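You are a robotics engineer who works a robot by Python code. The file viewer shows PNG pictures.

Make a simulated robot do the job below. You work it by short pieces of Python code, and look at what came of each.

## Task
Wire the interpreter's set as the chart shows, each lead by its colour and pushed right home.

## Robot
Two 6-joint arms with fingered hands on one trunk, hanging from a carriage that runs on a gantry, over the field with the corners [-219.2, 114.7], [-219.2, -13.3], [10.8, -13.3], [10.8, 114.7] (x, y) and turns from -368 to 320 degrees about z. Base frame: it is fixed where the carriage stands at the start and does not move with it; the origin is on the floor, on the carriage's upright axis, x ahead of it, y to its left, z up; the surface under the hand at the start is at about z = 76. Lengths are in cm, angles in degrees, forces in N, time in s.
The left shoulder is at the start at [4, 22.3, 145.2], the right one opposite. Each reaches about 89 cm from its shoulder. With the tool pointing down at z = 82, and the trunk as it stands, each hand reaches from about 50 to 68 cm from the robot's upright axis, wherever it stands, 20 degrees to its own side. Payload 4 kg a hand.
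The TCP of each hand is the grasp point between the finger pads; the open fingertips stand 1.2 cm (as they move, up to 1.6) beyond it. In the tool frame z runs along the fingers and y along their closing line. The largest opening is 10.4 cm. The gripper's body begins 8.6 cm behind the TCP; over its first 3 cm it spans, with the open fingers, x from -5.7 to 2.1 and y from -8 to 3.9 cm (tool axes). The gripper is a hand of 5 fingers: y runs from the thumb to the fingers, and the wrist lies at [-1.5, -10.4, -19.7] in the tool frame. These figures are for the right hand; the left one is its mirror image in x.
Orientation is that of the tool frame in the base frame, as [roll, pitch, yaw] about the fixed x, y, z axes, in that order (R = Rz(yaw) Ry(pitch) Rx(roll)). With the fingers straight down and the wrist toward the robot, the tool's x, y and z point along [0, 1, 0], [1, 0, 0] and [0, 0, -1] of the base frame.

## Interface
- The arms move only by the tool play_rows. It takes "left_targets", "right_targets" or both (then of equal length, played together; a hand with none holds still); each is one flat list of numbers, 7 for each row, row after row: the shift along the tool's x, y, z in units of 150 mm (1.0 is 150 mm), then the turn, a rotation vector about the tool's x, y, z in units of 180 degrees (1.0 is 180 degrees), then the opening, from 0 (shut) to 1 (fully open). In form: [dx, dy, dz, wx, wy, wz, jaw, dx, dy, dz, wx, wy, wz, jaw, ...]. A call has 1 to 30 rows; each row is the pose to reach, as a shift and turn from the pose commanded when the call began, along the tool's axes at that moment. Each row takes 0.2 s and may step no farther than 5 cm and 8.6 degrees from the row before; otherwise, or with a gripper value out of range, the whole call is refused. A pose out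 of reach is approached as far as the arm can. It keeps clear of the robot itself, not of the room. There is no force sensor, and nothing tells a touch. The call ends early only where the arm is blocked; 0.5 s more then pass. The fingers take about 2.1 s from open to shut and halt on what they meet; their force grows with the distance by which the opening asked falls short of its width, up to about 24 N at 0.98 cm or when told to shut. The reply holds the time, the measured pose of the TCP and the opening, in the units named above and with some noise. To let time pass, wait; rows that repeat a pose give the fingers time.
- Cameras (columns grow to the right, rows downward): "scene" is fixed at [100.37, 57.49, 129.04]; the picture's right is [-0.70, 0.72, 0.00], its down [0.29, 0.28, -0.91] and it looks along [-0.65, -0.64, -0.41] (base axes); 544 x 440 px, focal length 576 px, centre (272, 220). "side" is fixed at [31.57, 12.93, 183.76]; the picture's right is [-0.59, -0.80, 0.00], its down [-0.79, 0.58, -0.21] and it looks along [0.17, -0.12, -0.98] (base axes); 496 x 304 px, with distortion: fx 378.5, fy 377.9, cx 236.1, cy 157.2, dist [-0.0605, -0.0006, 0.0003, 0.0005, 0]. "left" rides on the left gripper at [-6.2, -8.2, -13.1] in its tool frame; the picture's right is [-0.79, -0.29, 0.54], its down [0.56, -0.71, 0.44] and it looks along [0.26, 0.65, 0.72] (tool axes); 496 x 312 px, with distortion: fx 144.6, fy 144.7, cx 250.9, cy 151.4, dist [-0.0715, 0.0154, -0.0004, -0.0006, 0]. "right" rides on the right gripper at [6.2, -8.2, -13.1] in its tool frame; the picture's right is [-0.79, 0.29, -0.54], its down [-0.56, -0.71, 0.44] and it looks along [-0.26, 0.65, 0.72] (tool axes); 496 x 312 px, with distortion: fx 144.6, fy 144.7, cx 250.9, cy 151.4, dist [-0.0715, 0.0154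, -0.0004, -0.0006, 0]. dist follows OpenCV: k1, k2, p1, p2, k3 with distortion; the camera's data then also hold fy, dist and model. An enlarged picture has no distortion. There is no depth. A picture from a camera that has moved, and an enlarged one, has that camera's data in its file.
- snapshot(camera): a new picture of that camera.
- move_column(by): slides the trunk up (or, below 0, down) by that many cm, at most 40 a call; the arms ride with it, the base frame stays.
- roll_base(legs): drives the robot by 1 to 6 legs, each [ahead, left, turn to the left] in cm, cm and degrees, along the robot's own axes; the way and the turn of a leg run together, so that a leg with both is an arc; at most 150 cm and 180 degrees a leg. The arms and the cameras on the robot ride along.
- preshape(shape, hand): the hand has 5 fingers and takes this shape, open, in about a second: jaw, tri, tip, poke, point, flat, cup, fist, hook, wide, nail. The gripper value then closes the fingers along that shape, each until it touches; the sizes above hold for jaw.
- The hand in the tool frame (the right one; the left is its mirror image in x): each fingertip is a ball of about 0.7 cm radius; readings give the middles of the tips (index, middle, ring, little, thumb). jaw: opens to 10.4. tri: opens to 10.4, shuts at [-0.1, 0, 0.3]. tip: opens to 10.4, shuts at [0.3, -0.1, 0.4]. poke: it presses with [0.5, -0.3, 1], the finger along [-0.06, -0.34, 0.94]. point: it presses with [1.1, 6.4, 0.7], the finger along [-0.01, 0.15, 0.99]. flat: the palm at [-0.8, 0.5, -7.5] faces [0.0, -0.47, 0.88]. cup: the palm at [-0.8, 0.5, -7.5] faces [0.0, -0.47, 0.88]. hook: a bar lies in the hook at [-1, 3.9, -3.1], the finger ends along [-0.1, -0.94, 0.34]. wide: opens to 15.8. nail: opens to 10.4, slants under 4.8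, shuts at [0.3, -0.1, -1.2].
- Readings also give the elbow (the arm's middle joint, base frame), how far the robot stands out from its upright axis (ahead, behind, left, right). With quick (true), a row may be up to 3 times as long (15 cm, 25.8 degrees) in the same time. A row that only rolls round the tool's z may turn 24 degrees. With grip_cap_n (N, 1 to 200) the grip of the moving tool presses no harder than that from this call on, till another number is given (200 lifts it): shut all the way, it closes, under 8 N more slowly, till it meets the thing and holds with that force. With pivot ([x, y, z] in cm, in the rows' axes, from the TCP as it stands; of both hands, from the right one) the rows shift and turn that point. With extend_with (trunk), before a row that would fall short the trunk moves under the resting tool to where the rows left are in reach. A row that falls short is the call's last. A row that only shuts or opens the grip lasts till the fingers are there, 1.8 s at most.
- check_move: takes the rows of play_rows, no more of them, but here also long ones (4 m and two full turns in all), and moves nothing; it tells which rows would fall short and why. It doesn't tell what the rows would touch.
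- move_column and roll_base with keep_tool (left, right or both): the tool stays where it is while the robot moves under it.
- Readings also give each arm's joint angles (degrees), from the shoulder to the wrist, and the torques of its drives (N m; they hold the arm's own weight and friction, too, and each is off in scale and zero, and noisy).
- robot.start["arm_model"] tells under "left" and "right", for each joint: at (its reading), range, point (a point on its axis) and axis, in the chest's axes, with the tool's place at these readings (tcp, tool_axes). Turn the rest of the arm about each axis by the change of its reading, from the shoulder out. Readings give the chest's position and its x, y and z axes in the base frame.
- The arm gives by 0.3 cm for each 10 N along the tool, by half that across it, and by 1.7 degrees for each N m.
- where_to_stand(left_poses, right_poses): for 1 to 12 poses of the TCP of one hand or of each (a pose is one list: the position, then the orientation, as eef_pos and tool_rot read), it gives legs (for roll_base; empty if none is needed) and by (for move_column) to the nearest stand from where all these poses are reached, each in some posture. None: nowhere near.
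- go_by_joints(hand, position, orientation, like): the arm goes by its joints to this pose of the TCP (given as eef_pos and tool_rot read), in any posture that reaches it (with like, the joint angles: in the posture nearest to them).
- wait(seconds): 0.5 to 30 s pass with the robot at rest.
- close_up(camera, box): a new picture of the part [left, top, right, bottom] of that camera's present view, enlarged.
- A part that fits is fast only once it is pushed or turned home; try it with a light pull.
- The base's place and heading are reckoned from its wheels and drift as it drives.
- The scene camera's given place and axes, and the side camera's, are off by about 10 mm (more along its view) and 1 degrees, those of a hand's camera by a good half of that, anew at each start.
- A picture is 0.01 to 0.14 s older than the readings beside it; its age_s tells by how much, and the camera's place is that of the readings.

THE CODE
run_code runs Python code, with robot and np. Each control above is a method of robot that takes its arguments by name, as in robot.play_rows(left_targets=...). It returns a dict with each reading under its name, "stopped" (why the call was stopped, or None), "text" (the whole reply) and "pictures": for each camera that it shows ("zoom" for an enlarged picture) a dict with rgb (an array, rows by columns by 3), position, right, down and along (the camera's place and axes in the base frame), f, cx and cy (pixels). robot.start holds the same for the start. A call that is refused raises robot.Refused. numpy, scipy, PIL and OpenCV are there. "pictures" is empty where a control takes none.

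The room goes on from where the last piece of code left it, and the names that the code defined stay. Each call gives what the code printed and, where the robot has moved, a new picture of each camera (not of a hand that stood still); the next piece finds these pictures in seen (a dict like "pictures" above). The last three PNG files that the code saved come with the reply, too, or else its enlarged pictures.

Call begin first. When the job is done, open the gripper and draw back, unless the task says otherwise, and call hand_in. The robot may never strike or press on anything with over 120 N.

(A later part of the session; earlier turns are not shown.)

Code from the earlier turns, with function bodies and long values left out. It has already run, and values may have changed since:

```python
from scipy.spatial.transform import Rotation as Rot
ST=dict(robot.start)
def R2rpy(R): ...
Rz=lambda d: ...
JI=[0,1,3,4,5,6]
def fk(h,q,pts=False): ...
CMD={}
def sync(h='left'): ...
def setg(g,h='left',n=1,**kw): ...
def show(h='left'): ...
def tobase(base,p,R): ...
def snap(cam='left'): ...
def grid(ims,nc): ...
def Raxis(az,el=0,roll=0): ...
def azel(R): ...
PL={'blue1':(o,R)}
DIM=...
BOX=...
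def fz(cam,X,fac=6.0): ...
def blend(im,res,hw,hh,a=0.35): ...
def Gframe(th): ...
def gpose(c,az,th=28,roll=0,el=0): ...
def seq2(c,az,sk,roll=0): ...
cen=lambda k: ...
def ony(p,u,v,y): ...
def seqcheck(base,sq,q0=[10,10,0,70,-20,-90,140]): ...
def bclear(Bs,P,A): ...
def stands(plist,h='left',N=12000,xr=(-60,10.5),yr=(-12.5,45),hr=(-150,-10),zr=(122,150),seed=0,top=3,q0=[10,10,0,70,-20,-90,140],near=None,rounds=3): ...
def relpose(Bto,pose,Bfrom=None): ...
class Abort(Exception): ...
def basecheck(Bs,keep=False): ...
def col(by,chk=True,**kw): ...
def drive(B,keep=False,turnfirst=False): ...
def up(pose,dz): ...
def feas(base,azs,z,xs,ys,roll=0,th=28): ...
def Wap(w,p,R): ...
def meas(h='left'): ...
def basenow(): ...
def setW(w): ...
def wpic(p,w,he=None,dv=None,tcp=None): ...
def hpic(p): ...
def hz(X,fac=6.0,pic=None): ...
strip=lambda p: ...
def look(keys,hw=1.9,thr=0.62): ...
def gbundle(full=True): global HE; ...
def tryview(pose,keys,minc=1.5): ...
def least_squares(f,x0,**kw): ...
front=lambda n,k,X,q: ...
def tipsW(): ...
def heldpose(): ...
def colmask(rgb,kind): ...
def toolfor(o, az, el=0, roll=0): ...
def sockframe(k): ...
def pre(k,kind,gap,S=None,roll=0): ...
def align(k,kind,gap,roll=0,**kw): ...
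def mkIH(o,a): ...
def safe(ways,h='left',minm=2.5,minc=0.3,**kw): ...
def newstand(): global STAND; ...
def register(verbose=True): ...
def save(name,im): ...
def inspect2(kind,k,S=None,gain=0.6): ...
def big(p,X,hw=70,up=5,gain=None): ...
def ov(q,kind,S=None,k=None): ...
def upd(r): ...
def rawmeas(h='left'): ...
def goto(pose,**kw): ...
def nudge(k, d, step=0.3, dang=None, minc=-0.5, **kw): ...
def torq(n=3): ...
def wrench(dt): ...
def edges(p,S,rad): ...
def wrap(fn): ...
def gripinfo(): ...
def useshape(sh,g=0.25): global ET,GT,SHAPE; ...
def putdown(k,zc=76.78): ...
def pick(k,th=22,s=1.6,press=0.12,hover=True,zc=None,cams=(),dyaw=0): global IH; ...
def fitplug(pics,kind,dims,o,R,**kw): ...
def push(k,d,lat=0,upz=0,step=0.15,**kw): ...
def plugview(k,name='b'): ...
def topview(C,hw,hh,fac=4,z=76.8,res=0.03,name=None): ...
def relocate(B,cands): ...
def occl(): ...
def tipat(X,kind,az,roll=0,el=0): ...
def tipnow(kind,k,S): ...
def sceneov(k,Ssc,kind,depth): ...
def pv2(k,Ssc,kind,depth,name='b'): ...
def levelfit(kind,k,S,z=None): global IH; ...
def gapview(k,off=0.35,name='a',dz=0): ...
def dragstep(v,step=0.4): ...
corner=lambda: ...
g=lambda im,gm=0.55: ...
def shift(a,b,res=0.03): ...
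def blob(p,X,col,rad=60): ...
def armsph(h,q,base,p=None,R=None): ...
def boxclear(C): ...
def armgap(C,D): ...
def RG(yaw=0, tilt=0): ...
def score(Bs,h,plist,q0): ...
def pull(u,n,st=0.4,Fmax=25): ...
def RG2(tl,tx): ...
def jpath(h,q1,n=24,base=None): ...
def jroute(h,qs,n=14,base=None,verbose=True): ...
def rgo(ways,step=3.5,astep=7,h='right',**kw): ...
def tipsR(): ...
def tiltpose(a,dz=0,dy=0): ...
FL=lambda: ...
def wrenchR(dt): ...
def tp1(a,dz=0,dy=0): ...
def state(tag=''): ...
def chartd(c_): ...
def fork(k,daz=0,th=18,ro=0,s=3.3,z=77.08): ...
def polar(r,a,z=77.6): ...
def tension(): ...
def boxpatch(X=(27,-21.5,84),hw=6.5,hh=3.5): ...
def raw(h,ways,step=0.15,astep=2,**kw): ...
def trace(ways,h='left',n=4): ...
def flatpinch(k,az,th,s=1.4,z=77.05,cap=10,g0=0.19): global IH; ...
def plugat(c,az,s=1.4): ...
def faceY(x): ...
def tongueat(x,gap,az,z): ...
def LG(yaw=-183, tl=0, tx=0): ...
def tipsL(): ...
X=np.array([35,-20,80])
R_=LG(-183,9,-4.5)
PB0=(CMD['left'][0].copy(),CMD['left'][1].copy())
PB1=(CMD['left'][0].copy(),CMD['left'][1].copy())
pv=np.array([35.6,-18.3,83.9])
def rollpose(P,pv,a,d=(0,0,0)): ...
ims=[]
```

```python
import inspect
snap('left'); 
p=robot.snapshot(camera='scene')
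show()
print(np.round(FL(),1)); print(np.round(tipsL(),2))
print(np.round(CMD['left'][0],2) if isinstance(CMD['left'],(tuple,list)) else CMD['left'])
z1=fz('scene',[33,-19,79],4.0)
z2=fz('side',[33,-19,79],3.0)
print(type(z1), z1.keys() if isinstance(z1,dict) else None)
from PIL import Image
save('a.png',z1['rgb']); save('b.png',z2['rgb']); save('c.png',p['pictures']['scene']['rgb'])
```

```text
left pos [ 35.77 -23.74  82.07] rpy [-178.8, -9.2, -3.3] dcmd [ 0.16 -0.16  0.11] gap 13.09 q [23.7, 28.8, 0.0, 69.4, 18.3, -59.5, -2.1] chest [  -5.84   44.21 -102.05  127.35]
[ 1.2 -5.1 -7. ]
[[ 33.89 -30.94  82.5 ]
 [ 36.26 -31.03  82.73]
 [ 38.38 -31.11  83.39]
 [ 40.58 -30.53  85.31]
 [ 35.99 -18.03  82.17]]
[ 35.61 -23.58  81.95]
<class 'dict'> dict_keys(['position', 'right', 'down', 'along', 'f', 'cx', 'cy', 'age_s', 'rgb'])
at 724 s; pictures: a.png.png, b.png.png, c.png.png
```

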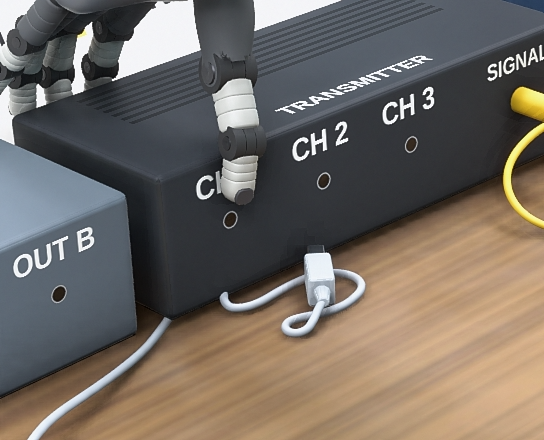

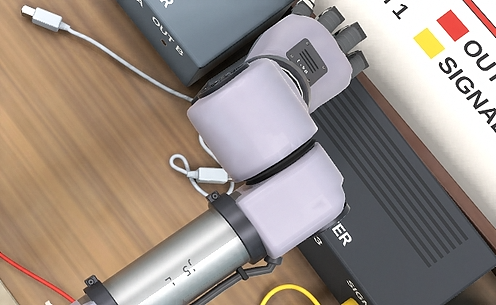

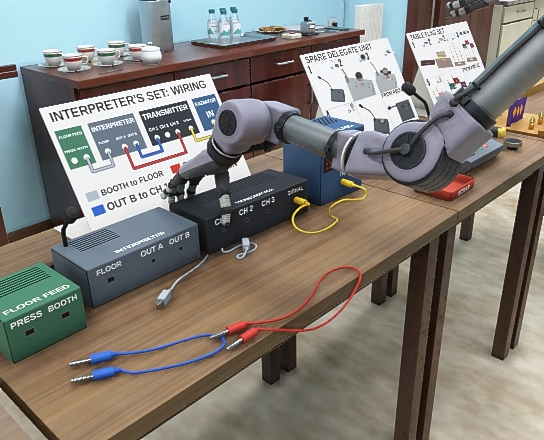

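```python
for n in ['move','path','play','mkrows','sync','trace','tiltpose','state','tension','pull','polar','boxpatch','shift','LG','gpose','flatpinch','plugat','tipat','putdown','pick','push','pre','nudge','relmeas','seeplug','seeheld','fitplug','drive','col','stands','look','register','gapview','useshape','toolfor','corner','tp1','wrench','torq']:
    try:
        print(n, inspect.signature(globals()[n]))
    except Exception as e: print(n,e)
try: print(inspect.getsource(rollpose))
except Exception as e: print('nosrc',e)
import dis
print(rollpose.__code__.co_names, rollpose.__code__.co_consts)
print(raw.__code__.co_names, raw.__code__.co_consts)
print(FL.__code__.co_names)
print(np.round(PB1[0],2), np.round(R2rpy(PB1[1]),1))
```

```text
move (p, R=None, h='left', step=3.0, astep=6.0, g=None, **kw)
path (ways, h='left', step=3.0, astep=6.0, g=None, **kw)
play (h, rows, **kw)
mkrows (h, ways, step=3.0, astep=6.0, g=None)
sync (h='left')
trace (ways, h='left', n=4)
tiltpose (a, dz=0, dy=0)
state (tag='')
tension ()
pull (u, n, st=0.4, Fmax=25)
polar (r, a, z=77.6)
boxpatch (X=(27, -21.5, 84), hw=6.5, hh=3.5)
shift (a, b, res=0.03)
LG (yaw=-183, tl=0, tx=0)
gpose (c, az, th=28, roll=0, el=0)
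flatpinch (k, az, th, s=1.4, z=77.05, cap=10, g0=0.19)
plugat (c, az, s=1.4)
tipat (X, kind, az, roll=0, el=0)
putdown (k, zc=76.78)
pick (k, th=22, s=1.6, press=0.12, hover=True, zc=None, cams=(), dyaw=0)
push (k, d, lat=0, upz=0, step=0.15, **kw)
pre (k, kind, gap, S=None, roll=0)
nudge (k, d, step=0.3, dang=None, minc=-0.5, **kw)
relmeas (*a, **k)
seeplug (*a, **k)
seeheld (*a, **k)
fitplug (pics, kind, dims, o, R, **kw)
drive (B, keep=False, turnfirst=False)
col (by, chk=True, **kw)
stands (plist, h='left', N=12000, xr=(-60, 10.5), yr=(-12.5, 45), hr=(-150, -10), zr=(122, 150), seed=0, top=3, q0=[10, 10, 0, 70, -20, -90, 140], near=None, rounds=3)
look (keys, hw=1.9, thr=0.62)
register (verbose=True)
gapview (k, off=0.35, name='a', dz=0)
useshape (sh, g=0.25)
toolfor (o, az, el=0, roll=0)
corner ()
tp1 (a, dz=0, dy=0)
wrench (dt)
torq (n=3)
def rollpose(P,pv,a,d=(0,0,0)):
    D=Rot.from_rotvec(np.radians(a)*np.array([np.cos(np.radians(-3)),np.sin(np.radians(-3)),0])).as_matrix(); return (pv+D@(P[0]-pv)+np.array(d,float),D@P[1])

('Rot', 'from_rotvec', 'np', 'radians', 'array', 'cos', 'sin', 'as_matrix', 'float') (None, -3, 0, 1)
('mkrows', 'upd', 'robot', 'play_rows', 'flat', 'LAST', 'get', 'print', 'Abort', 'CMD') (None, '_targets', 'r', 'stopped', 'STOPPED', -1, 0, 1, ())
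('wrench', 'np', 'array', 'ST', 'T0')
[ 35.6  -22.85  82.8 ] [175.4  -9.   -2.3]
at 724 s; pictures: none, as the robot has not moved
```

```python
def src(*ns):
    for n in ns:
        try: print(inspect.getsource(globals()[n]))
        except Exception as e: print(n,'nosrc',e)
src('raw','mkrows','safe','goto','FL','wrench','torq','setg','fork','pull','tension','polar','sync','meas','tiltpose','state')
```

```text
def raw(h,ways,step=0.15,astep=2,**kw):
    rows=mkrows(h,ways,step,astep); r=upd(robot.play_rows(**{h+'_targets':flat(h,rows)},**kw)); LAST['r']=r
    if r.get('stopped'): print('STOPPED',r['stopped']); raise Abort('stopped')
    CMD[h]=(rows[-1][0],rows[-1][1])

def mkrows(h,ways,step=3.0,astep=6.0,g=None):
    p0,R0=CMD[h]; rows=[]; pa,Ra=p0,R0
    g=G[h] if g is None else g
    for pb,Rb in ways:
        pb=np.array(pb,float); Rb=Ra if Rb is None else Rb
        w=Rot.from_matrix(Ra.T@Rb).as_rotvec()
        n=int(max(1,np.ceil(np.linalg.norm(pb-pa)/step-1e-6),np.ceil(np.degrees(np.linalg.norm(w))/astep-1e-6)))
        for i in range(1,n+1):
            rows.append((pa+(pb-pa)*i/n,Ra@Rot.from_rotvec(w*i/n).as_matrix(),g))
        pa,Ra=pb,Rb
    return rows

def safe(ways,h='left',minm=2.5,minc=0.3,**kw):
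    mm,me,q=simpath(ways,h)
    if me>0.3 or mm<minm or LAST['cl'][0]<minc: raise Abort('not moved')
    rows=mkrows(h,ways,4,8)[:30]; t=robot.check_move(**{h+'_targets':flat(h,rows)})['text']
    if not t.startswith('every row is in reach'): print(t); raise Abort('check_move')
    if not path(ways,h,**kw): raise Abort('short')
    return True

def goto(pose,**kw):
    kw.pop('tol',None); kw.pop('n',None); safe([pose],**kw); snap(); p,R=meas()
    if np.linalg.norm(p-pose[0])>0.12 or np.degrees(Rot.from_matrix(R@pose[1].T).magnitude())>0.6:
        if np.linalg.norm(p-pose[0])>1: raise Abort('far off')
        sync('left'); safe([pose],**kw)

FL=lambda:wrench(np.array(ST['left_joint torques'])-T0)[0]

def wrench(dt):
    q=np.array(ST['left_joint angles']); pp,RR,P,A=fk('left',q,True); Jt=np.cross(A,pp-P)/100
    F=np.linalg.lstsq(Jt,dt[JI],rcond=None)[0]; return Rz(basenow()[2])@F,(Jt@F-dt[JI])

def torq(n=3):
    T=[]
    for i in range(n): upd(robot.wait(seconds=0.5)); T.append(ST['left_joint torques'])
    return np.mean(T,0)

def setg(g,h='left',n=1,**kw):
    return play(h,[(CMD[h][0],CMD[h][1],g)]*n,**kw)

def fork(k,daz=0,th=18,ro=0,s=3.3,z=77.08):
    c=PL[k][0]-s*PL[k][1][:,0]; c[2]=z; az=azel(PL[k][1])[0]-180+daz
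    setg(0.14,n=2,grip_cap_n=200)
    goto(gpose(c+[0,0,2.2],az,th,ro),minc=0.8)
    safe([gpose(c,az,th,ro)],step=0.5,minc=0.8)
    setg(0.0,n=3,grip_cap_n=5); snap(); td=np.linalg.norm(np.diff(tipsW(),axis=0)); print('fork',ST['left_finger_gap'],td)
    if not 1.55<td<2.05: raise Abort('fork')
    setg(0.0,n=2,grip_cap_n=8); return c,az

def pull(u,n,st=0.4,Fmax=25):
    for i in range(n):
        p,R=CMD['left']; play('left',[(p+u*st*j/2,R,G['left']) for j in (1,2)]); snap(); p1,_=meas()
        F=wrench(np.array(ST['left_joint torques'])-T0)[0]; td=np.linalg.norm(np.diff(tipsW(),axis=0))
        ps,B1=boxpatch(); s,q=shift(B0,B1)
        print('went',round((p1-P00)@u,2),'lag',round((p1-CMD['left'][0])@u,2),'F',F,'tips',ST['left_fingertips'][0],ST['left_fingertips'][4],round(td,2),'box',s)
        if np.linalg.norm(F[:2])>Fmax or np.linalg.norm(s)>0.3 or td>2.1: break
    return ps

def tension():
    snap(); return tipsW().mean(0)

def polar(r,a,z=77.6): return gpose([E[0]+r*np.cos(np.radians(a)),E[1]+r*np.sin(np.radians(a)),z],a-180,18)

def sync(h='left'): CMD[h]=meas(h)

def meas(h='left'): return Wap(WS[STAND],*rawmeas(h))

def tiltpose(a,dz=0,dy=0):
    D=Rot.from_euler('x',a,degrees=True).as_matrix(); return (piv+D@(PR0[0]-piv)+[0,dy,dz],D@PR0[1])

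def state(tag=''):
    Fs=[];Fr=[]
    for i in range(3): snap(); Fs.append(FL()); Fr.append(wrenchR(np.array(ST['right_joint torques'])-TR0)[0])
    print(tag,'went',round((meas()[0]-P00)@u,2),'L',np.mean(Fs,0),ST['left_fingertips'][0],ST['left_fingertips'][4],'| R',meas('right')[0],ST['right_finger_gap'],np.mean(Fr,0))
at 724 s; pictures: none, as the robot has not moved
```

```python
PC0=(CMD['left'][0].copy(),CMD['left'][1].copy())
pvS=np.array([12.2,-23.3,76.2]); ayb=np.array([np.sin(np.radians(3)),np.cos(np.radians(3)),0])
def liftpose(dz,ang=0,sw=0,d=(0,0,0),P=None):
    # dz: pure lift (takes up the arm's give); ang: tilt about the SIG end's bottom edge; sw: swing about the vertical there
    P=PC0 if P is None else P
    D=Rz(sw)@Rot.from_rotvec(-np.radians(ang)*ayb).as_matrix()
    return (pvS+D@(P[0]-pvS)+np.array([0,0,dz])+np.array(d,float), D@P[1])
print(liftpose(0,5)[0],PC0[0])
def rep(tag=''):
    snap(); p,R=meas(); t=tipsL(); print(tag,'t',round(ST['time'],1) if 'time' in ST else '', 'p',np.round(p,2),'lag',np.round(p-CMD['left'][0],2),'F',np.round(FL(),1),'thumb',np.round(t[4],2),'mid',np.round(t[1],2))
rep('0')
ims=[fz('scene',[37,-19,78],6)['rgb']]
for dz,ang in [(0.35,0),(0.7,0),(1.0,0),(1.1,0.6),(1.1,1.4)]:
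    raw('left',[liftpose(dz,ang,0,(0,-0.1,0))],step=0.2); rep(str((dz,ang)))
    if FL()[2]>36: break
ims.append(fz('scene',[37,-19,78],6)['rgb'])
raw('left',[liftpose(0.25,0,0,(0,-0.1,0))],step=0.2); rep('down')
save('a',np.hstack(ims))
```

```text
[ 35.02 -23.55  83.97] [ 35.61 -23.58  81.95]
0 t  p [ 35.77 -23.74  82.07] lag [ 0.16 -0.16  0.11] F [ 1.2 -5.1 -7. ] thumb [ 35.99 -18.03  82.17] mid [ 36.26 -31.03  82.73]
(0.35, 0) t  p [ 35.61 -23.71  82.23] lag [ 0.   -0.03 -0.08] F [ 1.5 -3.9 -0.7] thumb [ 35.82 -17.99  82.36] mid [ 36.12 -31.    82.84]
(0.7, 0) t  p [ 35.61 -23.69  82.14] lag [ 0.   -0.01 -0.52] F [ 0.2 -5.   4.5] thumb [ 35.99 -18.13  82.19] mid [ 36.04 -31.11  82.61]
(1.0, 0) t  p [ 35.66 -23.64  82.34] lag [ 0.05  0.04 -0.61] F [ 2.  -6.  10.4] thumb [ 35.93 -18.14  82.35] mid [ 36.19 -31.08  82.87]
(1.1, 0.6) t  p [ 35.56 -23.59  82.66] lag [ 0.01  0.09 -0.63] F [ 1.6 -4.8 12.7] thumb [ 36.   -18.07  82.81] mid [ 36.02 -31.05  83.25]
(1.1, 1.4) t  p [ 35.49 -23.55  82.88] lag [ 0.03  0.13 -0.74] F [ 1.5 -6.7 12.1] thumb [ 35.96 -18.04  83.05] mid [ 35.96 -31.15  83.42]
down t  p [ 35.65 -23.8   82.38] lag [ 0.04 -0.11  0.17] F [-0.  -8.8 -1.9] thumb [ 36.05 -18.24  82.56] mid [ 36.14 -31.26  82.9 ]
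at 731 s; pictures: scene, left, side, a.png
```

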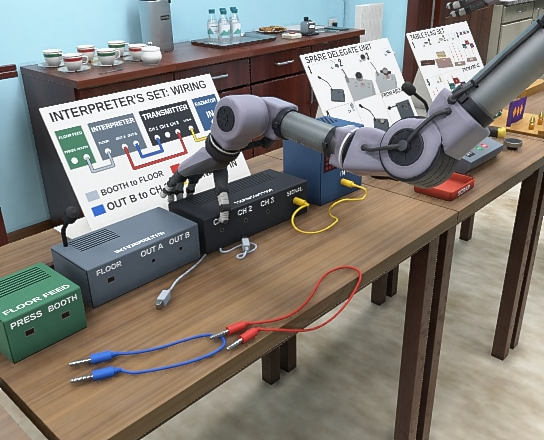

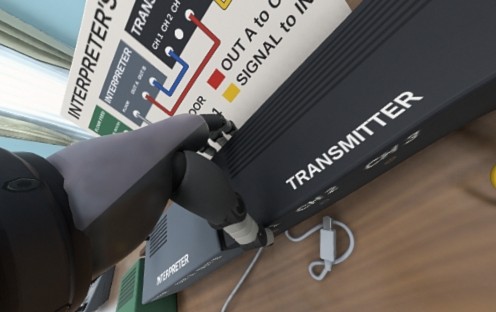

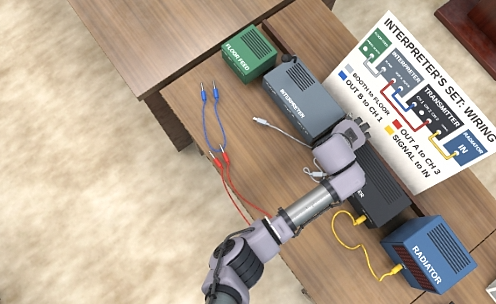

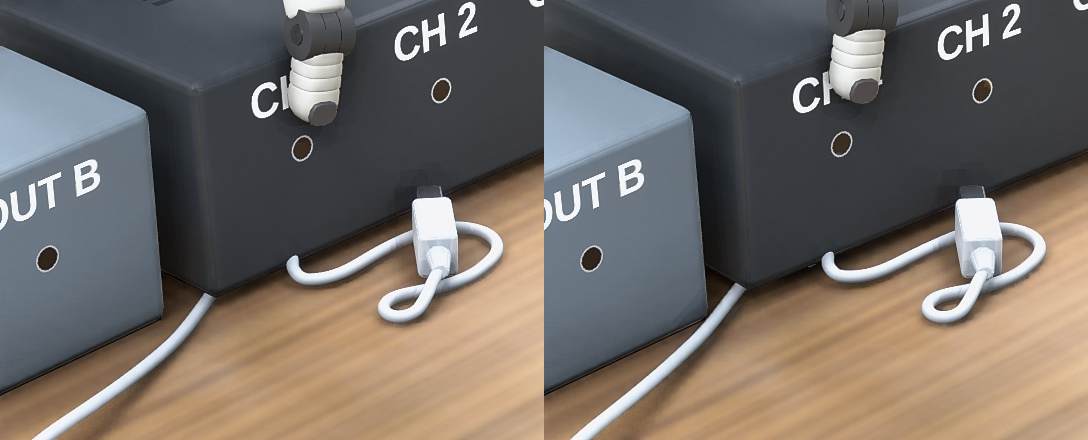

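```python
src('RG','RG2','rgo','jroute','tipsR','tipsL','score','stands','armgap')
print(ST.keys())
print(ST['left_fingertips'])
a=fz('scene',[36,-19,83],6)['rgb']; snap(); b=hz([36,-18.5,83],4)['rgb']
save('a',a); save('b',b)
```

```text
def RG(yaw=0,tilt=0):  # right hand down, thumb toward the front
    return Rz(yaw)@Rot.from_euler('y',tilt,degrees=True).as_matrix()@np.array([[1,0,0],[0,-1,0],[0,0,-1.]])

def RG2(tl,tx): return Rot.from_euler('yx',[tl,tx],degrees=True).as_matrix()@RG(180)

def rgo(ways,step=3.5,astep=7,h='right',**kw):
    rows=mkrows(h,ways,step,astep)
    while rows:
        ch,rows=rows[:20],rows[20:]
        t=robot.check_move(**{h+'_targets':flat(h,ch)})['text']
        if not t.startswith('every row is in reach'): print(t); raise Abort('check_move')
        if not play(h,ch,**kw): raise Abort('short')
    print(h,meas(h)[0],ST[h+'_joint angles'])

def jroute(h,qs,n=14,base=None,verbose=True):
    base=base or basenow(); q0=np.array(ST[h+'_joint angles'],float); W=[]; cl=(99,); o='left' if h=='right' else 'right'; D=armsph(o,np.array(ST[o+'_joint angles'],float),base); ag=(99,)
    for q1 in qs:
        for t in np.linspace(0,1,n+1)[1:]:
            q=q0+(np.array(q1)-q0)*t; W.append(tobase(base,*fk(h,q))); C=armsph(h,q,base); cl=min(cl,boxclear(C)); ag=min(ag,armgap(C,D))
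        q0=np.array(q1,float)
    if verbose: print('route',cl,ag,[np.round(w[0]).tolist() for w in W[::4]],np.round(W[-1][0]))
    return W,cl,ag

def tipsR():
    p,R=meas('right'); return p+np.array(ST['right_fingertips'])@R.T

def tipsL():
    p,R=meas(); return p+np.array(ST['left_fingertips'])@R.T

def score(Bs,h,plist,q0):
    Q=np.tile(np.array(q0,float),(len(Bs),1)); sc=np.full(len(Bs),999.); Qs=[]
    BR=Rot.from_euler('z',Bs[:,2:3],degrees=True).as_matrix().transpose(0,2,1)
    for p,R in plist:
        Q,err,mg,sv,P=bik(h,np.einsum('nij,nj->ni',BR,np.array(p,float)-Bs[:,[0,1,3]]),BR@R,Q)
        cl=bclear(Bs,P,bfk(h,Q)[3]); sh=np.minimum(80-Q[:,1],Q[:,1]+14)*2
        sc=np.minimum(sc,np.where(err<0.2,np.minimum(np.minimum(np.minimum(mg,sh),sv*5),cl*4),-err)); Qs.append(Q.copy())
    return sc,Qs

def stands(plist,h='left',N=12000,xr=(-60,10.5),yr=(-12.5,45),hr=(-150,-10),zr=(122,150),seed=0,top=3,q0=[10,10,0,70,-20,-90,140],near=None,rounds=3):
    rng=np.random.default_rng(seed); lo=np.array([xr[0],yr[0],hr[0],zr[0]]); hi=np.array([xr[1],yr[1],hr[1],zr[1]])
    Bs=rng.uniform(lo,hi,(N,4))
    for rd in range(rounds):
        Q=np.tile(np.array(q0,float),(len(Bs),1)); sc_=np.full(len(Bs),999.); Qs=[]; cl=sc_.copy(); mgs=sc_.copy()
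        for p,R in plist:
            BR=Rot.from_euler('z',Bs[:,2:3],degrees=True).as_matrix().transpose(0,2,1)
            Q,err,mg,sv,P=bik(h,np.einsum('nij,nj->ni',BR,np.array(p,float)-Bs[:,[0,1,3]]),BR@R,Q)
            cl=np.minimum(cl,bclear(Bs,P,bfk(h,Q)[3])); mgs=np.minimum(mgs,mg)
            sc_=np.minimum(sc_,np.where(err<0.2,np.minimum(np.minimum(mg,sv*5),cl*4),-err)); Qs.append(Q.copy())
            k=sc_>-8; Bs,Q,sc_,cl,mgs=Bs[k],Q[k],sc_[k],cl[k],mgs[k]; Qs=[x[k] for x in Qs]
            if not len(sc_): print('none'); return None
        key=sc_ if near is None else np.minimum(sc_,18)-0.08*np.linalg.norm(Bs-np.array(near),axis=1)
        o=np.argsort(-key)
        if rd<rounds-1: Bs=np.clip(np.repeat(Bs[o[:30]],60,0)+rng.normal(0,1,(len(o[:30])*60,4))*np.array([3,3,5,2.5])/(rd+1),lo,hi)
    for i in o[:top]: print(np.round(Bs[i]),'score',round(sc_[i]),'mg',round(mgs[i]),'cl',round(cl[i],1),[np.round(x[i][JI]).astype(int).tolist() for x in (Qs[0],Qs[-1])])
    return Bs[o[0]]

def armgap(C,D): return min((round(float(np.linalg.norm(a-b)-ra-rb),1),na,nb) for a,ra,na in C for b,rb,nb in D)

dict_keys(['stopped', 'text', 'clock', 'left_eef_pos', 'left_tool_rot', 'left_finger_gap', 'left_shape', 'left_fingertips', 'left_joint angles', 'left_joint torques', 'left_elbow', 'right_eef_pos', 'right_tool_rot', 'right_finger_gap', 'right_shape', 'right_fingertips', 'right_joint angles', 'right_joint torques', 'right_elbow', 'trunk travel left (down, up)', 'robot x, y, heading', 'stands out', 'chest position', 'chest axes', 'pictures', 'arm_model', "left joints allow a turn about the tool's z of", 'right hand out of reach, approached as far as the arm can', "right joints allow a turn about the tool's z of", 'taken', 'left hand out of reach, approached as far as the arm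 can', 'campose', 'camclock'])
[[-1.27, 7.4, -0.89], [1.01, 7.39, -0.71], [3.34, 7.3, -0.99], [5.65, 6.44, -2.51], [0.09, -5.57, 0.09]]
at 731 s; pictures: a.png, b.png
```

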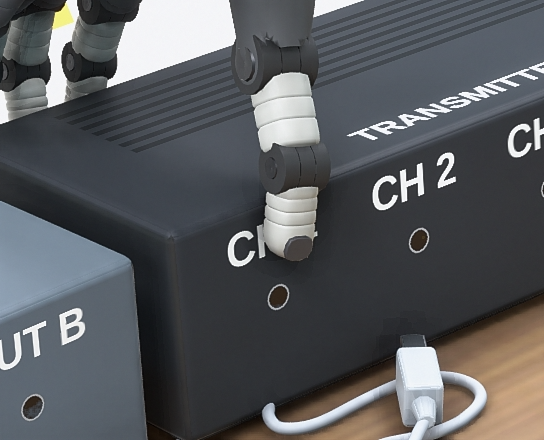

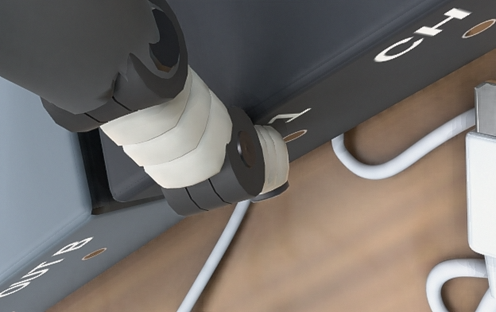

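```python
raw('left',[liftpose(0.2,0,0,(0,0,0))],step=0.2)
setg(1.0,n=3,grip_cap_n=200); snap(); print(np.round(tipsL(),2))
sync('left'); p,R=CMD['left']
raw('left',[(p+[0,0,3],R),(p+[0,2,9],R)],step=1.5); snap(); show()
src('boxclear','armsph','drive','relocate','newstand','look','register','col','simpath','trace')
a=fz('scene',[37,-19,78],6)['rgb']; save('a',a)
```

```text
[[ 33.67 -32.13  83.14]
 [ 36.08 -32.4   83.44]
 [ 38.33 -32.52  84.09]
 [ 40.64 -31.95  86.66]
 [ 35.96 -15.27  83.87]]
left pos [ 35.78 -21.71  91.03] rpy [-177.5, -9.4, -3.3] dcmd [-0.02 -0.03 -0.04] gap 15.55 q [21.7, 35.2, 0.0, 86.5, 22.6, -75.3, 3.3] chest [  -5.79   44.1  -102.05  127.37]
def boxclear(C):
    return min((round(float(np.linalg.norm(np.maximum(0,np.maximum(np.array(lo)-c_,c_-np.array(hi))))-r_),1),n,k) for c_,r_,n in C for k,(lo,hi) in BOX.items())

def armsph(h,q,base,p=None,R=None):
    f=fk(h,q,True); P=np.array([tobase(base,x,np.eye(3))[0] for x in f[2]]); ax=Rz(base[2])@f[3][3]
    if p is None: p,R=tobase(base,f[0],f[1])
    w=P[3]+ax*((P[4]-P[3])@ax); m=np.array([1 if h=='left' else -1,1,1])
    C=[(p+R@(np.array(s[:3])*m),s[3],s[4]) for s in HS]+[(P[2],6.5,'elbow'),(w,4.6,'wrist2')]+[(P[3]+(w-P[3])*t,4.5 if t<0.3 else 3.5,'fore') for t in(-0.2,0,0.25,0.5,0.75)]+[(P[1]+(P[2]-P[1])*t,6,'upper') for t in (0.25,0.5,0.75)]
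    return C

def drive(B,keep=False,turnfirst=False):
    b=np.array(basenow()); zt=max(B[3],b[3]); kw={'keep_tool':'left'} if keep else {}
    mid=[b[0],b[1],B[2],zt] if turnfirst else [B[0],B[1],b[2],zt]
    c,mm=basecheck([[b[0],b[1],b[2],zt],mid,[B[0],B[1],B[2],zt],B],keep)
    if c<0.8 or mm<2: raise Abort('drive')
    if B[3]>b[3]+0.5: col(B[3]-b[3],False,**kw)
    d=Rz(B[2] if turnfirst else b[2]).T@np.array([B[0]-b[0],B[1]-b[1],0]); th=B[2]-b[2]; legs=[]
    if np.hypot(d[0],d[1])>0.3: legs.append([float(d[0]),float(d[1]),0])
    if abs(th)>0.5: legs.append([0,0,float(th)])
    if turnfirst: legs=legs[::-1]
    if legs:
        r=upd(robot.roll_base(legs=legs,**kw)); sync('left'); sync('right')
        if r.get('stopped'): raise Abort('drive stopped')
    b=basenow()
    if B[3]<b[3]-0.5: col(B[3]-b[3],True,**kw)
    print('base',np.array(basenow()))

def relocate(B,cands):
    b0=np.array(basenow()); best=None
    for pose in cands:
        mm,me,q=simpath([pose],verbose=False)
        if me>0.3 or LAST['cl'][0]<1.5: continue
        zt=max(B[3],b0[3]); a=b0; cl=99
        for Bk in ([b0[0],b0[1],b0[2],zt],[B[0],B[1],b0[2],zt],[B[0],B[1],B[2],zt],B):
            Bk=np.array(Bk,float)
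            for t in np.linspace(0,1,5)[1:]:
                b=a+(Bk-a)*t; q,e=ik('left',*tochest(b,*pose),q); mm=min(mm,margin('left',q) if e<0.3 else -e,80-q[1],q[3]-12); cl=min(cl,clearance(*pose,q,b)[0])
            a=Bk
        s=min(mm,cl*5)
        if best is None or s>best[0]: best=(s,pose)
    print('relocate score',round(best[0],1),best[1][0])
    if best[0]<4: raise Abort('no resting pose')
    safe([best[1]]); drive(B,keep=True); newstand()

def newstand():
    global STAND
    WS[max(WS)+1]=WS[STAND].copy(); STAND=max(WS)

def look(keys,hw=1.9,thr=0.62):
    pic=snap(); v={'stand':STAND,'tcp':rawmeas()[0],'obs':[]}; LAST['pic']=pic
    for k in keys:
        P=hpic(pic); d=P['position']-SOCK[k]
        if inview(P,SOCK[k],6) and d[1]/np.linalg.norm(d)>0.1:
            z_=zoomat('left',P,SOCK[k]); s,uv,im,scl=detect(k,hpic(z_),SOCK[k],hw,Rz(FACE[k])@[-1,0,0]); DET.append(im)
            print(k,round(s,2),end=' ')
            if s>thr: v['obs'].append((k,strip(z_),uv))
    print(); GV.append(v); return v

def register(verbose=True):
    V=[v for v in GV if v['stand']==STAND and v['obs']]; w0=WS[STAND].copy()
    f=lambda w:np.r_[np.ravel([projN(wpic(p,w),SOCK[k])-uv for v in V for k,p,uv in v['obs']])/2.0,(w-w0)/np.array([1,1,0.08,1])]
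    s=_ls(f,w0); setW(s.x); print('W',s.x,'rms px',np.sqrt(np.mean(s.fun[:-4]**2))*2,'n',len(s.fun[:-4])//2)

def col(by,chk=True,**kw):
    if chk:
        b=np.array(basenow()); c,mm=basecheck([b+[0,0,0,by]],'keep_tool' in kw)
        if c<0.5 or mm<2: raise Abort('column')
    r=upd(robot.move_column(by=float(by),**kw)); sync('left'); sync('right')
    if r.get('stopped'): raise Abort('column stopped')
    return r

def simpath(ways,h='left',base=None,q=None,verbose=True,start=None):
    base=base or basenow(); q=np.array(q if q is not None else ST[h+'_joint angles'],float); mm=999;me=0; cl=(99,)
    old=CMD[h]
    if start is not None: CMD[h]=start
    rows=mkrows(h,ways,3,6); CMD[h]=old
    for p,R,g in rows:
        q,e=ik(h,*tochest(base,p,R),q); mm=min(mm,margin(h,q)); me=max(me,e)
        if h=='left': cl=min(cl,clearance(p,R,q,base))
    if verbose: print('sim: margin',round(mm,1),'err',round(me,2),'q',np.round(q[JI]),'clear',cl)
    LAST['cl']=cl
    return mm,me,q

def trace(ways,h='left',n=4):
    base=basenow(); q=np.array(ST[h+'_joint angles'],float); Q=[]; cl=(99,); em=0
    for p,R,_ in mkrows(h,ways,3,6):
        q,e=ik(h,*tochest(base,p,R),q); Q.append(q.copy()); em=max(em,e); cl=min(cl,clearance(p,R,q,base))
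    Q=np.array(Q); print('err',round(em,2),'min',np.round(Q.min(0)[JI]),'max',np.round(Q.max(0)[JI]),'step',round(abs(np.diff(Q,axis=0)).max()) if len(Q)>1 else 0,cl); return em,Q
at 735 s; pictures: scene, left, side, a.png
```

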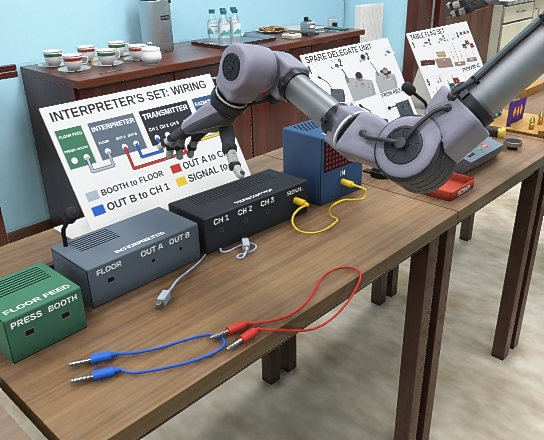

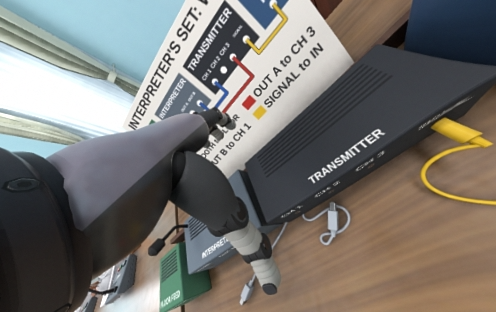

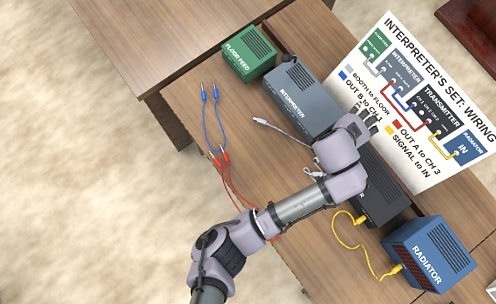

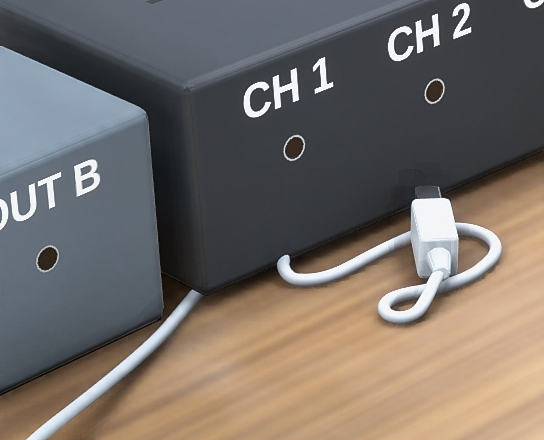

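```python
p,R=CMD['left']
raw('left',[(p+[0,6,3],R)],step=2.0)
useshape('tip',0.2)
A0=np.array([37.3,-21.0])
def polA(r,a,z=77.6,th=18,daz=0): return gpose([A0[0]+r*np.cos(np.radians(a)),A0[1]+r*np.sin(np.radians(a)),z],a-180+daz,th)
rng=np.random.default_rng(1)
Bs=rng.uniform([-15,-10,-75,132],[10.5,35,-15,150],(5000,4))
RGp=lambda tl,d=(0,0,0):(np.array([35.8,-24.9,81.6])+d,Rz(-4)@RG2(tl,2))
best=[]
for tl in (-15,-22,-30):
    sr,Qr=score(Bs,'right',[RGp(tl,(0,0,6)),RGp(tl),RGp(tl,(0,2.5,3))],[22,-8.8,0,86,36,-95,-124])
    for name,pl in [('25',[polA(19,28),polA(27,25)]),('25-50',[polA(19,28),polA(27,25),polA(19,50),polA(26,50)]),('25-75',[polA(19,28),polA(27,25),polA(19,50),polA(26,50),polA(19,75),polA(25,75)])]:
        k=sr>2
        sl,Ql=score(Bs[k],'left',pl,[10,30,0,70,-20,-60,60])
        s=np.minimum(sr[k],sl); i=np.argmax(s); print(tl,name,np.round(Bs[k][i]),round(s[i],1),'r',np.round(Qr[1][k][i][JI]),'l',np.round(Ql[0][i][JI]),np.round(Ql[-1][i][JI]))
print(BOX)
```

```text
-15 25 [  2.  19. -46. 135.] 4.4 r [  46.   -9.   33.   33.  -92. -132.] l [ 22.  -6.  64.  12. -53.  -0.] [ 32.   3.  49.  26. -51. -11.]
-15 25-50 [  6.  13. -44. 146.] 0.7 r [  35.   -9.   31.   33.  -81. -139.] l [ 15.  -4.  53.  20. -37. -10.] [ -3.  -1.  73.   5. -33.  21.]
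-15 25-75 [  2.   5. -32. 148.] -4.8 r [  22.   -8.   48.   34.  -78. -129.] l [ 35.  -3.  17.  43. -29. -42.] [-14.  -7.  72. -24. -22.  53.]
-22 25 [  6.  13. -44. 146.] 5.7 r [  29.   -8.   42.   37.  -82. -142.] l [ 15.  -4.  53.  20. -37. -10.] [ 29.   4.  34.  39. -36. -28.]
-22 25-50 [ 10.  12. -49. 149.] 1.7 r [  31.   -9.   30.   36.  -77. -149.] l [  9.  -3.  55.  21. -32.  -8.] [ -9.  -0.  71.   1. -25.  28.]
-22 25-75 [  2.   5. -32. 148.] -4.8 r [  17.   -7.   55.   39.  -77. -134.] l [ 35.  -3.  17.  43. -29. -42.] [-14.  -7.  72. -24. -22.  53.]
-30 25 [ 10.  12. -49. 149.] 6.9 r [  25.   -7.   39.   42.  -77. -155.] l [  9.  -3.  55.  21. -32.  -8.] [ 19.   5.  42.  40. -33. -25.]
-30 25-50 [  9.   5. -42. 150.] 3.5 r [  10.   -8.   60.   41.  -78. -148.] l [  7.  -2.  57.  28. -35. -19.] [ -9.   2.  71.  14. -26.  12.]
-30 25-75 [  9.   5. -42. 150.] -1.3 r [  10.   -8.   60.   41.  -78. -148.] l [  7.  -2.  57.  28. -35. -19.] [-26.  -6.  70. -59. -15.  97.]
{'green': ([68, -27, 70], [79.5, -15, 84]), 'interp': ([41.8, -32, 70], [64.6, -19.1, 84]), 'mic': ([59, -33, 84], [66, -24, 95]), 'trans': ([12, -31.5, 70], [40.5, -18.0, 84.2]), 'rad': ([-6.5, -29, 70], [8.3, -16.8, 92.8]), 'table': ([-120, -60, 60], [82, 6.5, 76.2]), 'chart': ([5, -60, 70], [60, -36, 88]), 'stuff': ([-60, -60, 70], [-8, 2, 83]), 'mic2': ([-46, -30, 70], [-23, -14, 99]), 'signs': ([-100, -60, 70], [-25, -30, 107]), 'flags': ([-130, -30, 70], [-58, -5, 100]), 'chart2': ([5, -60, 70], [60, -39.8, 96]), 'chart3': ([5, -60, 70], [60, -44, 107])}
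at 740 s; pictures: scene, left, side
```

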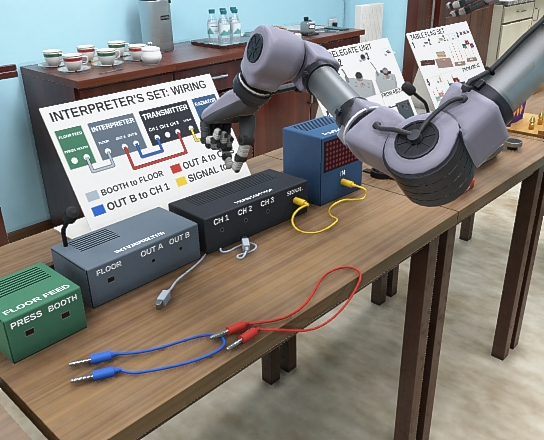

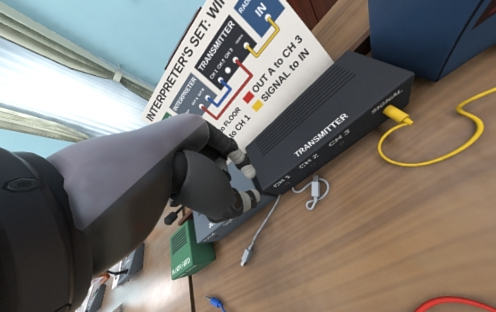

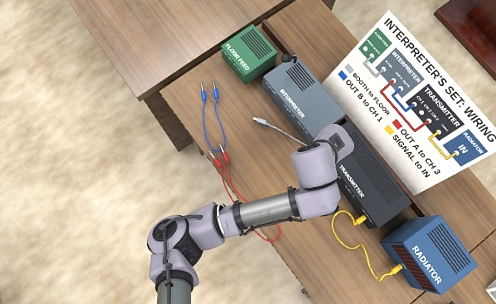

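```python
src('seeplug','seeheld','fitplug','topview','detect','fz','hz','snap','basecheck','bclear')
print(DIM); print({k:(np.round(v[0],2).tolist(),np.round(azel(v[1]),1).tolist()) for k,v in PL.items()})
```

```text
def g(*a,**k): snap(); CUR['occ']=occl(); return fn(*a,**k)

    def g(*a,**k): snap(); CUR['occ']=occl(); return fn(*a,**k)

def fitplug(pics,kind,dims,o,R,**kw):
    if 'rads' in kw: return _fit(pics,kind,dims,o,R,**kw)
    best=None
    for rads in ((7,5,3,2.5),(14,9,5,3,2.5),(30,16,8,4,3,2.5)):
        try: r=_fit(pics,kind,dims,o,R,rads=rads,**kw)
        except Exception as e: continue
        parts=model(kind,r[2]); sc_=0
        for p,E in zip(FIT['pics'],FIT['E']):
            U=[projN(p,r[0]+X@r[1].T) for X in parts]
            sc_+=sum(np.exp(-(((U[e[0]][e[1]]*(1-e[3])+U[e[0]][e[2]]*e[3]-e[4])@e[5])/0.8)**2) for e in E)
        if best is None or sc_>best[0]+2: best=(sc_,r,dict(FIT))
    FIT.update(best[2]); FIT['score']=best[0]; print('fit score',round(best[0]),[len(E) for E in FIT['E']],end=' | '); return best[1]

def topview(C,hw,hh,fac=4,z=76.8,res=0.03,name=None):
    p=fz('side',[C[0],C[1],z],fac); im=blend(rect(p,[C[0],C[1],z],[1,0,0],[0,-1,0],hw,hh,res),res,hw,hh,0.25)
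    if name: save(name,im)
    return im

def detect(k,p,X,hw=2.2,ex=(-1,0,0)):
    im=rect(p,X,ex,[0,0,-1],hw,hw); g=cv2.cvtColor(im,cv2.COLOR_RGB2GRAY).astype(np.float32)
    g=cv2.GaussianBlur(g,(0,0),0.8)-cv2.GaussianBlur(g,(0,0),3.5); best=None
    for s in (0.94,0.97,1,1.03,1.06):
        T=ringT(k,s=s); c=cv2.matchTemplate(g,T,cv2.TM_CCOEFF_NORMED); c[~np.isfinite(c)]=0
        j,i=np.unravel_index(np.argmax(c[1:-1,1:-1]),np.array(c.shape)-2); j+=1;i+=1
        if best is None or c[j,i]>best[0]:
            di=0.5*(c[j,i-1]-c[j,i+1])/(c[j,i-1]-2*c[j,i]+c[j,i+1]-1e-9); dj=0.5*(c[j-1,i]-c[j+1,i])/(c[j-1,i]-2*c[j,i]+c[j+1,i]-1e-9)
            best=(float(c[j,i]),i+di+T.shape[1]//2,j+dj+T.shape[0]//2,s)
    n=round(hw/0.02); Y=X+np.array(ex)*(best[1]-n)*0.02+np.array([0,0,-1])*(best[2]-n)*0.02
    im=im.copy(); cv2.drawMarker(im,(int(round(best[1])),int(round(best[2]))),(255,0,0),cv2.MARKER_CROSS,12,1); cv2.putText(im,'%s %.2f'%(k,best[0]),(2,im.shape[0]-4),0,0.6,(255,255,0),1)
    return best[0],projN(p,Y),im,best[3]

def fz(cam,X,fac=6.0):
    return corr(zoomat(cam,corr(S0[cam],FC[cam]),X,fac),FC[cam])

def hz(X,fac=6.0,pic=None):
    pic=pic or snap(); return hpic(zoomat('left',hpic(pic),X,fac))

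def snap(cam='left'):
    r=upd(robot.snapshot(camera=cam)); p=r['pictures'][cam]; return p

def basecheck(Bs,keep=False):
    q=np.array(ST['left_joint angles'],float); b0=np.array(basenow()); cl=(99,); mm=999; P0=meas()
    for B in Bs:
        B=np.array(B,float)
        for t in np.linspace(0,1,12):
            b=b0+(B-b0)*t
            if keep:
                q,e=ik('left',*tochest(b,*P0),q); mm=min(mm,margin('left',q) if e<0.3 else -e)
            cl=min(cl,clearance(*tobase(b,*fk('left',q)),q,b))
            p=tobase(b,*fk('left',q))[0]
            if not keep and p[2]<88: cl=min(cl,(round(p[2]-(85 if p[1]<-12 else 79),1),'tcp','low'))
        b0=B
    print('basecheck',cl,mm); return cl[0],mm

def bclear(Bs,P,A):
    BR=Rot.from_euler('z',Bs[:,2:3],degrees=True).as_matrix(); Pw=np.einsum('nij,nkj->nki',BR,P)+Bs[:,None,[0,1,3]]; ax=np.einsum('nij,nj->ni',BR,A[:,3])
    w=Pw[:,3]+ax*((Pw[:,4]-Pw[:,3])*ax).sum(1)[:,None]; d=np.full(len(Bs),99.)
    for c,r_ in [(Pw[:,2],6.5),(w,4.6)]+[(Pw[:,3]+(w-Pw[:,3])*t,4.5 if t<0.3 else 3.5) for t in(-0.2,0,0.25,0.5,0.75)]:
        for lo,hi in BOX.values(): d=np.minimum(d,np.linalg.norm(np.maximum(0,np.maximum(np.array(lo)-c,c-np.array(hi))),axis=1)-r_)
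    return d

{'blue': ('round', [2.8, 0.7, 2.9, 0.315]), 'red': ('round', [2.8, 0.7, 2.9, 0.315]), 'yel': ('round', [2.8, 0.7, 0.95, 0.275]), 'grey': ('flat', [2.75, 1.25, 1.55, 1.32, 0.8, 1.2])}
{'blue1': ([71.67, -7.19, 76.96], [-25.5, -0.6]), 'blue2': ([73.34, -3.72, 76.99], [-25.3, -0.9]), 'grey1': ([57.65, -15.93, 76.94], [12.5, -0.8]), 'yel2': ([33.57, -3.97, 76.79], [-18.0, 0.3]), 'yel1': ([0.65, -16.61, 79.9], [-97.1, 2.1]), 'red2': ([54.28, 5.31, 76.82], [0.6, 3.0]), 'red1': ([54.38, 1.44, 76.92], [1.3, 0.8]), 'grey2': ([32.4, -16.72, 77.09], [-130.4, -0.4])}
at 740 s; pictures: none, as the robot has not moved
```

```python
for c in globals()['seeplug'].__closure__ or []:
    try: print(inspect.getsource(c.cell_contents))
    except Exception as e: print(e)
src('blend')
topview((45,-12),16,9,fac=3,res=0.035,name='a')
```

```text
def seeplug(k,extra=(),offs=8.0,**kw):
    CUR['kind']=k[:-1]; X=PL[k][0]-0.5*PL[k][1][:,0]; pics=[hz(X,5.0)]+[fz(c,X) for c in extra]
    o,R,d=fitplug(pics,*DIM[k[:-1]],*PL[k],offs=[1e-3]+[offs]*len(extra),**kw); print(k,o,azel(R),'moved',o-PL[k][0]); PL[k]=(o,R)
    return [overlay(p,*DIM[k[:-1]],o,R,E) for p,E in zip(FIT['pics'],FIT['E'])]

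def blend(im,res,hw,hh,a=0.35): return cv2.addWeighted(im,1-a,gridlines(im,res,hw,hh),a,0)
at 740 s; pictures: a.png
```

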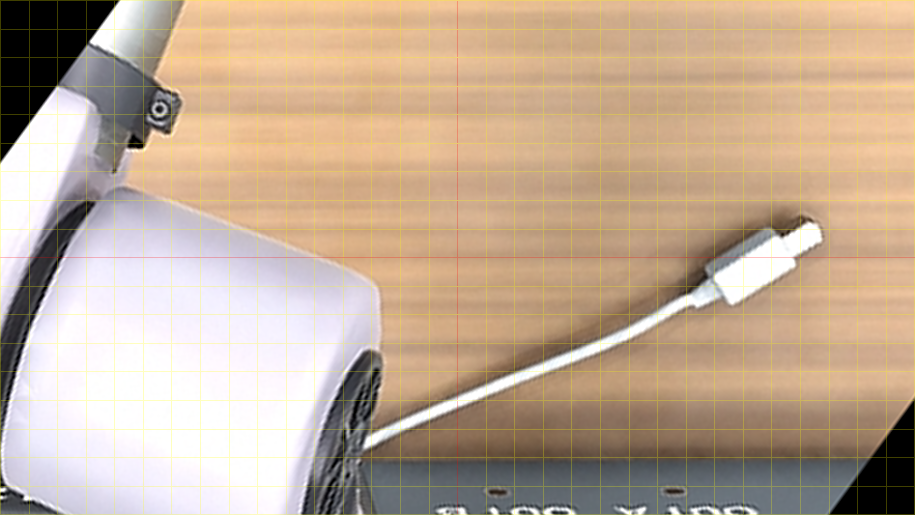

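```python
PL['grey1']=(np.array([56.4,-11.65,76.95]),Raxis(33))
Bs=np.vstack([[[4,8,-39,146],[6,13,-44,146],[9,5,-42,150],[10,12,-49,149]],rng.uniform([0,-3,-55,140],[10.5,16,-28,151],(4000,4))])
c=PL['grey1'][0]-3.3*PL['grey1'][1][:,0]; c[2]=77.08
pl=[gpose(c+[0,0,2.2],-147,18),gpose(c,-147,18),polA(27,25),polA(18,40),polA(25,40)]
sl,Ql=score(Bs,'left',pl,[10,10,0,70,20,-50,0])
for tl in (-22,-26,-30):
    sr,Qr=score(Bs,'right',[RGp(tl,(0,0,6)),RGp(tl),RGp(tl,(0,2.5,3))],[22,-8.8,0,86,36,-95,-124])
    s=np.minimum(sr,sl)
    for i in [0,1,2,3,np.argmax(s)]: print(tl,np.round(Bs[i]),round(sr[i],1),round(sl[i],1),'r',np.round(Qr[1][i][JI]),'l',np.round(Ql[1][i][JI]),np.round(Ql[2][i][JI]),np.round(Ql[-1][i][JI]))
print(ST['right_joint angles'],ST['trunk travel left (down, up)'],basenow())
print([ (j['range']) for j in robot.start['arm_model']['right']['joints']] if 'joints' in robot.start['arm_model']['right'] else robot.start['arm_model']['right'].keys())
```

```text
-22 [  4.   8. -39. 146.] 2.8 -142.3 r [  20.   -9.   54.   36.  -82. -136.] l [ 18.  -5.  47.  21. -34. -12.] [ 41.   5.  11.  52. -32. -48.] [ 170.   42.    2.  105. -115. -172.]
-22 [  6.  13. -44. 146.] 6.8 2.5 r [  30.   -8.   38.   37.  -80. -143.] l [ 18.  -6.  46.  15. -31.  -3.] [ 34.   4.  23.  44. -32. -35.] [  7.   0.  62.  17. -35.   3.]
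-22 [  9.   5. -42. 150.] -0.4 5.6 r [  15.  -11.   53.   34.  -79. -141.] l [  9.  -4.  52.  24. -29. -13.] [ 22.   7.  35.  49. -35. -39.] [  0.   4.  63.  28. -30.  -7.]
-22 [ 10.  12. -49. 149.] 3.4 3.4 r [  35.   -9.   23.   37.  -74. -152.] l [ 10.  -5.  50.  13. -26.   1.] [ 19.   6.  41.  41. -33. -25.] [ -0.   1.  64.  16. -28.   8.]
-22 [ 10.   5. -39. 150.] 3.7 3.8 r [  11.   -9.   59.   36.  -79. -140.] l [  9.  -6.  50.  23. -28. -15.] [ 24.   4.  31.  49. -34. -42.] [  1.   2.  62.  28. -30. -10.]
-26 [  4.   8. -39. 146.] 4.3 -142.3 r [  18.   -8.   57.   38.  -81. -139.] l [ 18.  -5.  47.  21. -34. -12.] [ 41.   5.  11.  52. -32. -48.] [ 170.   42.    2.  105. -115. -172.]
-26 [  6.  13. -44. 146.] 8.6 2.5 r [  28.   -7.   43.   40.  -80. -146.] l [ 18.  -6.  46.  15. -31.  -3.] [ 34.   4.  23.  44. -32. -35.] [  7.   0.  62.  17. -35.   3.]
-26 [  9.   5. -42. 150.] 1.4 5.6 r [  13.  -10.   56.   37.  -78. -145.] l [  9.  -4.  52.  24. -29. -13.] [ 22.   7.  35.  49. -35. -39.] [  0.   4.  63.  28. -30.  -7.]
-26 [ 10.  12. -49. 149.] 5.2 3.4 r [  30.   -8.   31.   39.  -76. -154.] l [ 10.  -5.  50.  13. -26.   1.] [ 19.   6.  41.  41. -33. -25.] [ -0.   1.  64.  16. -28.   8.]
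-26 [  6.   9. -42. 147.] 4.3 4.3 r [  19.   -9.   54.   38.  -81. -142.] l [ 15.  -5.  50.  19. -33.  -8.] [ 31.   5.  28.  45. -36. -37.] [  6.   2.  63.  23. -35.  -2.]
-30 [  4.   8. -39. 146.] 6.0 -142.3 r [  16.   -8.   59.   42.  -79. -142.] l [ 18.  -5.  47.  21. -34. -12.] [ 41.   5.  11.  52. -32. -48.] [ 170.   42.    2.  105. -115. -172.]
-30 [  6.  13. -44. 146.] 10.4 2.5 r [  25.   -6.   46.   43.  -80. -148.] l [ 18.  -6.  46.  15. -31.  -3.] [ 34.   4.  23.  44. -32. -35.] [  7.   0.  62.  17. -35.   3.]
-30 [  9.   5. -42. 150.] 3.4 5.6 r [  11.   -9.   58.   40.  -77. -148.] l [  9.  -4.  52.  24. -29. -13.] [ 22.   7.  35.  49. -35. -39.] [  0.   4.  63.  28. -30.  -7.]
-30 [ 10.  12. -49. 149.] 7.2 3.4 r [  27.   -7.   35.   42.  -76. -156.] l [ 10.  -5.  50.  13. -26.   1.] [ 19.   6.  41.  41. -33. -25.] [ -0.   1.  64.  16. -28.   8.]
-30 [  9.   6. -42. 150.] 5.5 4.8 r [  13.   -8.   56.   42.  -77. -148.] l [ 11.  -5.  50.  23. -29. -13.] [ 26.   6.  29.  50. -33. -42.] [  2.   3.  62.  27. -30.  -7.]
[34.3, 14.9, 0.0, 114.5, 36.1, -78.8, -110.8] [-44.4, 35.6] (np.float64(-5.793216704837909), np.float64(44.110756184821035), np.float64(-102.05098016575667), np.float64(127.36999549367086))
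dict_keys(['at', 'range', 'point', 'axis', 'slides', 'tcp', 'tool_axes'])
at 740 s; pictures: none, as the robot has not moved
```

```python
def bothcheck(Bs):
    b0=np.array(basenow(),float); out={}
    for h in ('left','right'):
        q=np.array(ST[h+'_joint angles'],float); a=b0; cl=(99,)
        for B in Bs:
            B=np.array(B,float)
            for t in np.linspace(0,1,10): cl=min(cl,boxclear(armsph(h,q,a+(B-a)*t)))
            a=B
        out[h]=(cl,np.round(tobase(a,*fk(h,q))[0]))
    print(out); return min(out[h][0][0] for h in out)
b=basenow(); BT=[6,9,-42,147]
c_=bothcheck([[b[0],b[1],b[2],147],[b[0],b[1],-42,147],BT])
if c_>3:
    drive(BT,turnfirst=True); newstand(); snap(); show(); show('right')
```

```text
{'left': ((12.6, 'hand', 'trans'), array([ 79.,  15., 114.])), 'right': ((12.8, 'elbow', 'chart3'), array([ 36., -57., 137.]))}
basecheck (12.6, 'hand', 'trans') 999
base [  5.87   9.12 -41.82 146.53]
left pos [ 78.39  15.62 113.64] rpy [-177.6, -9.3, 57.0] dcmd [ 0.    0.15 -0.04] gap 2.04 q [8.0, 47.9, 0.0, 105.1, 31.2, -78.0, 16.6] chest [  5.87   9.12 -41.82 146.53]
right pos [ 36.   -56.94 136.67] rpy [-110.8, 65.6, -162.4] dcmd [0. 0. 0.] gap 14.06 q [34.7, 14.9, 0.0, 114.6, 36.2, -79.3, -110.6] chest [  5.87   9.12 -41.82 146.53]
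at 748 s; pictures: scene, right, left, side
```

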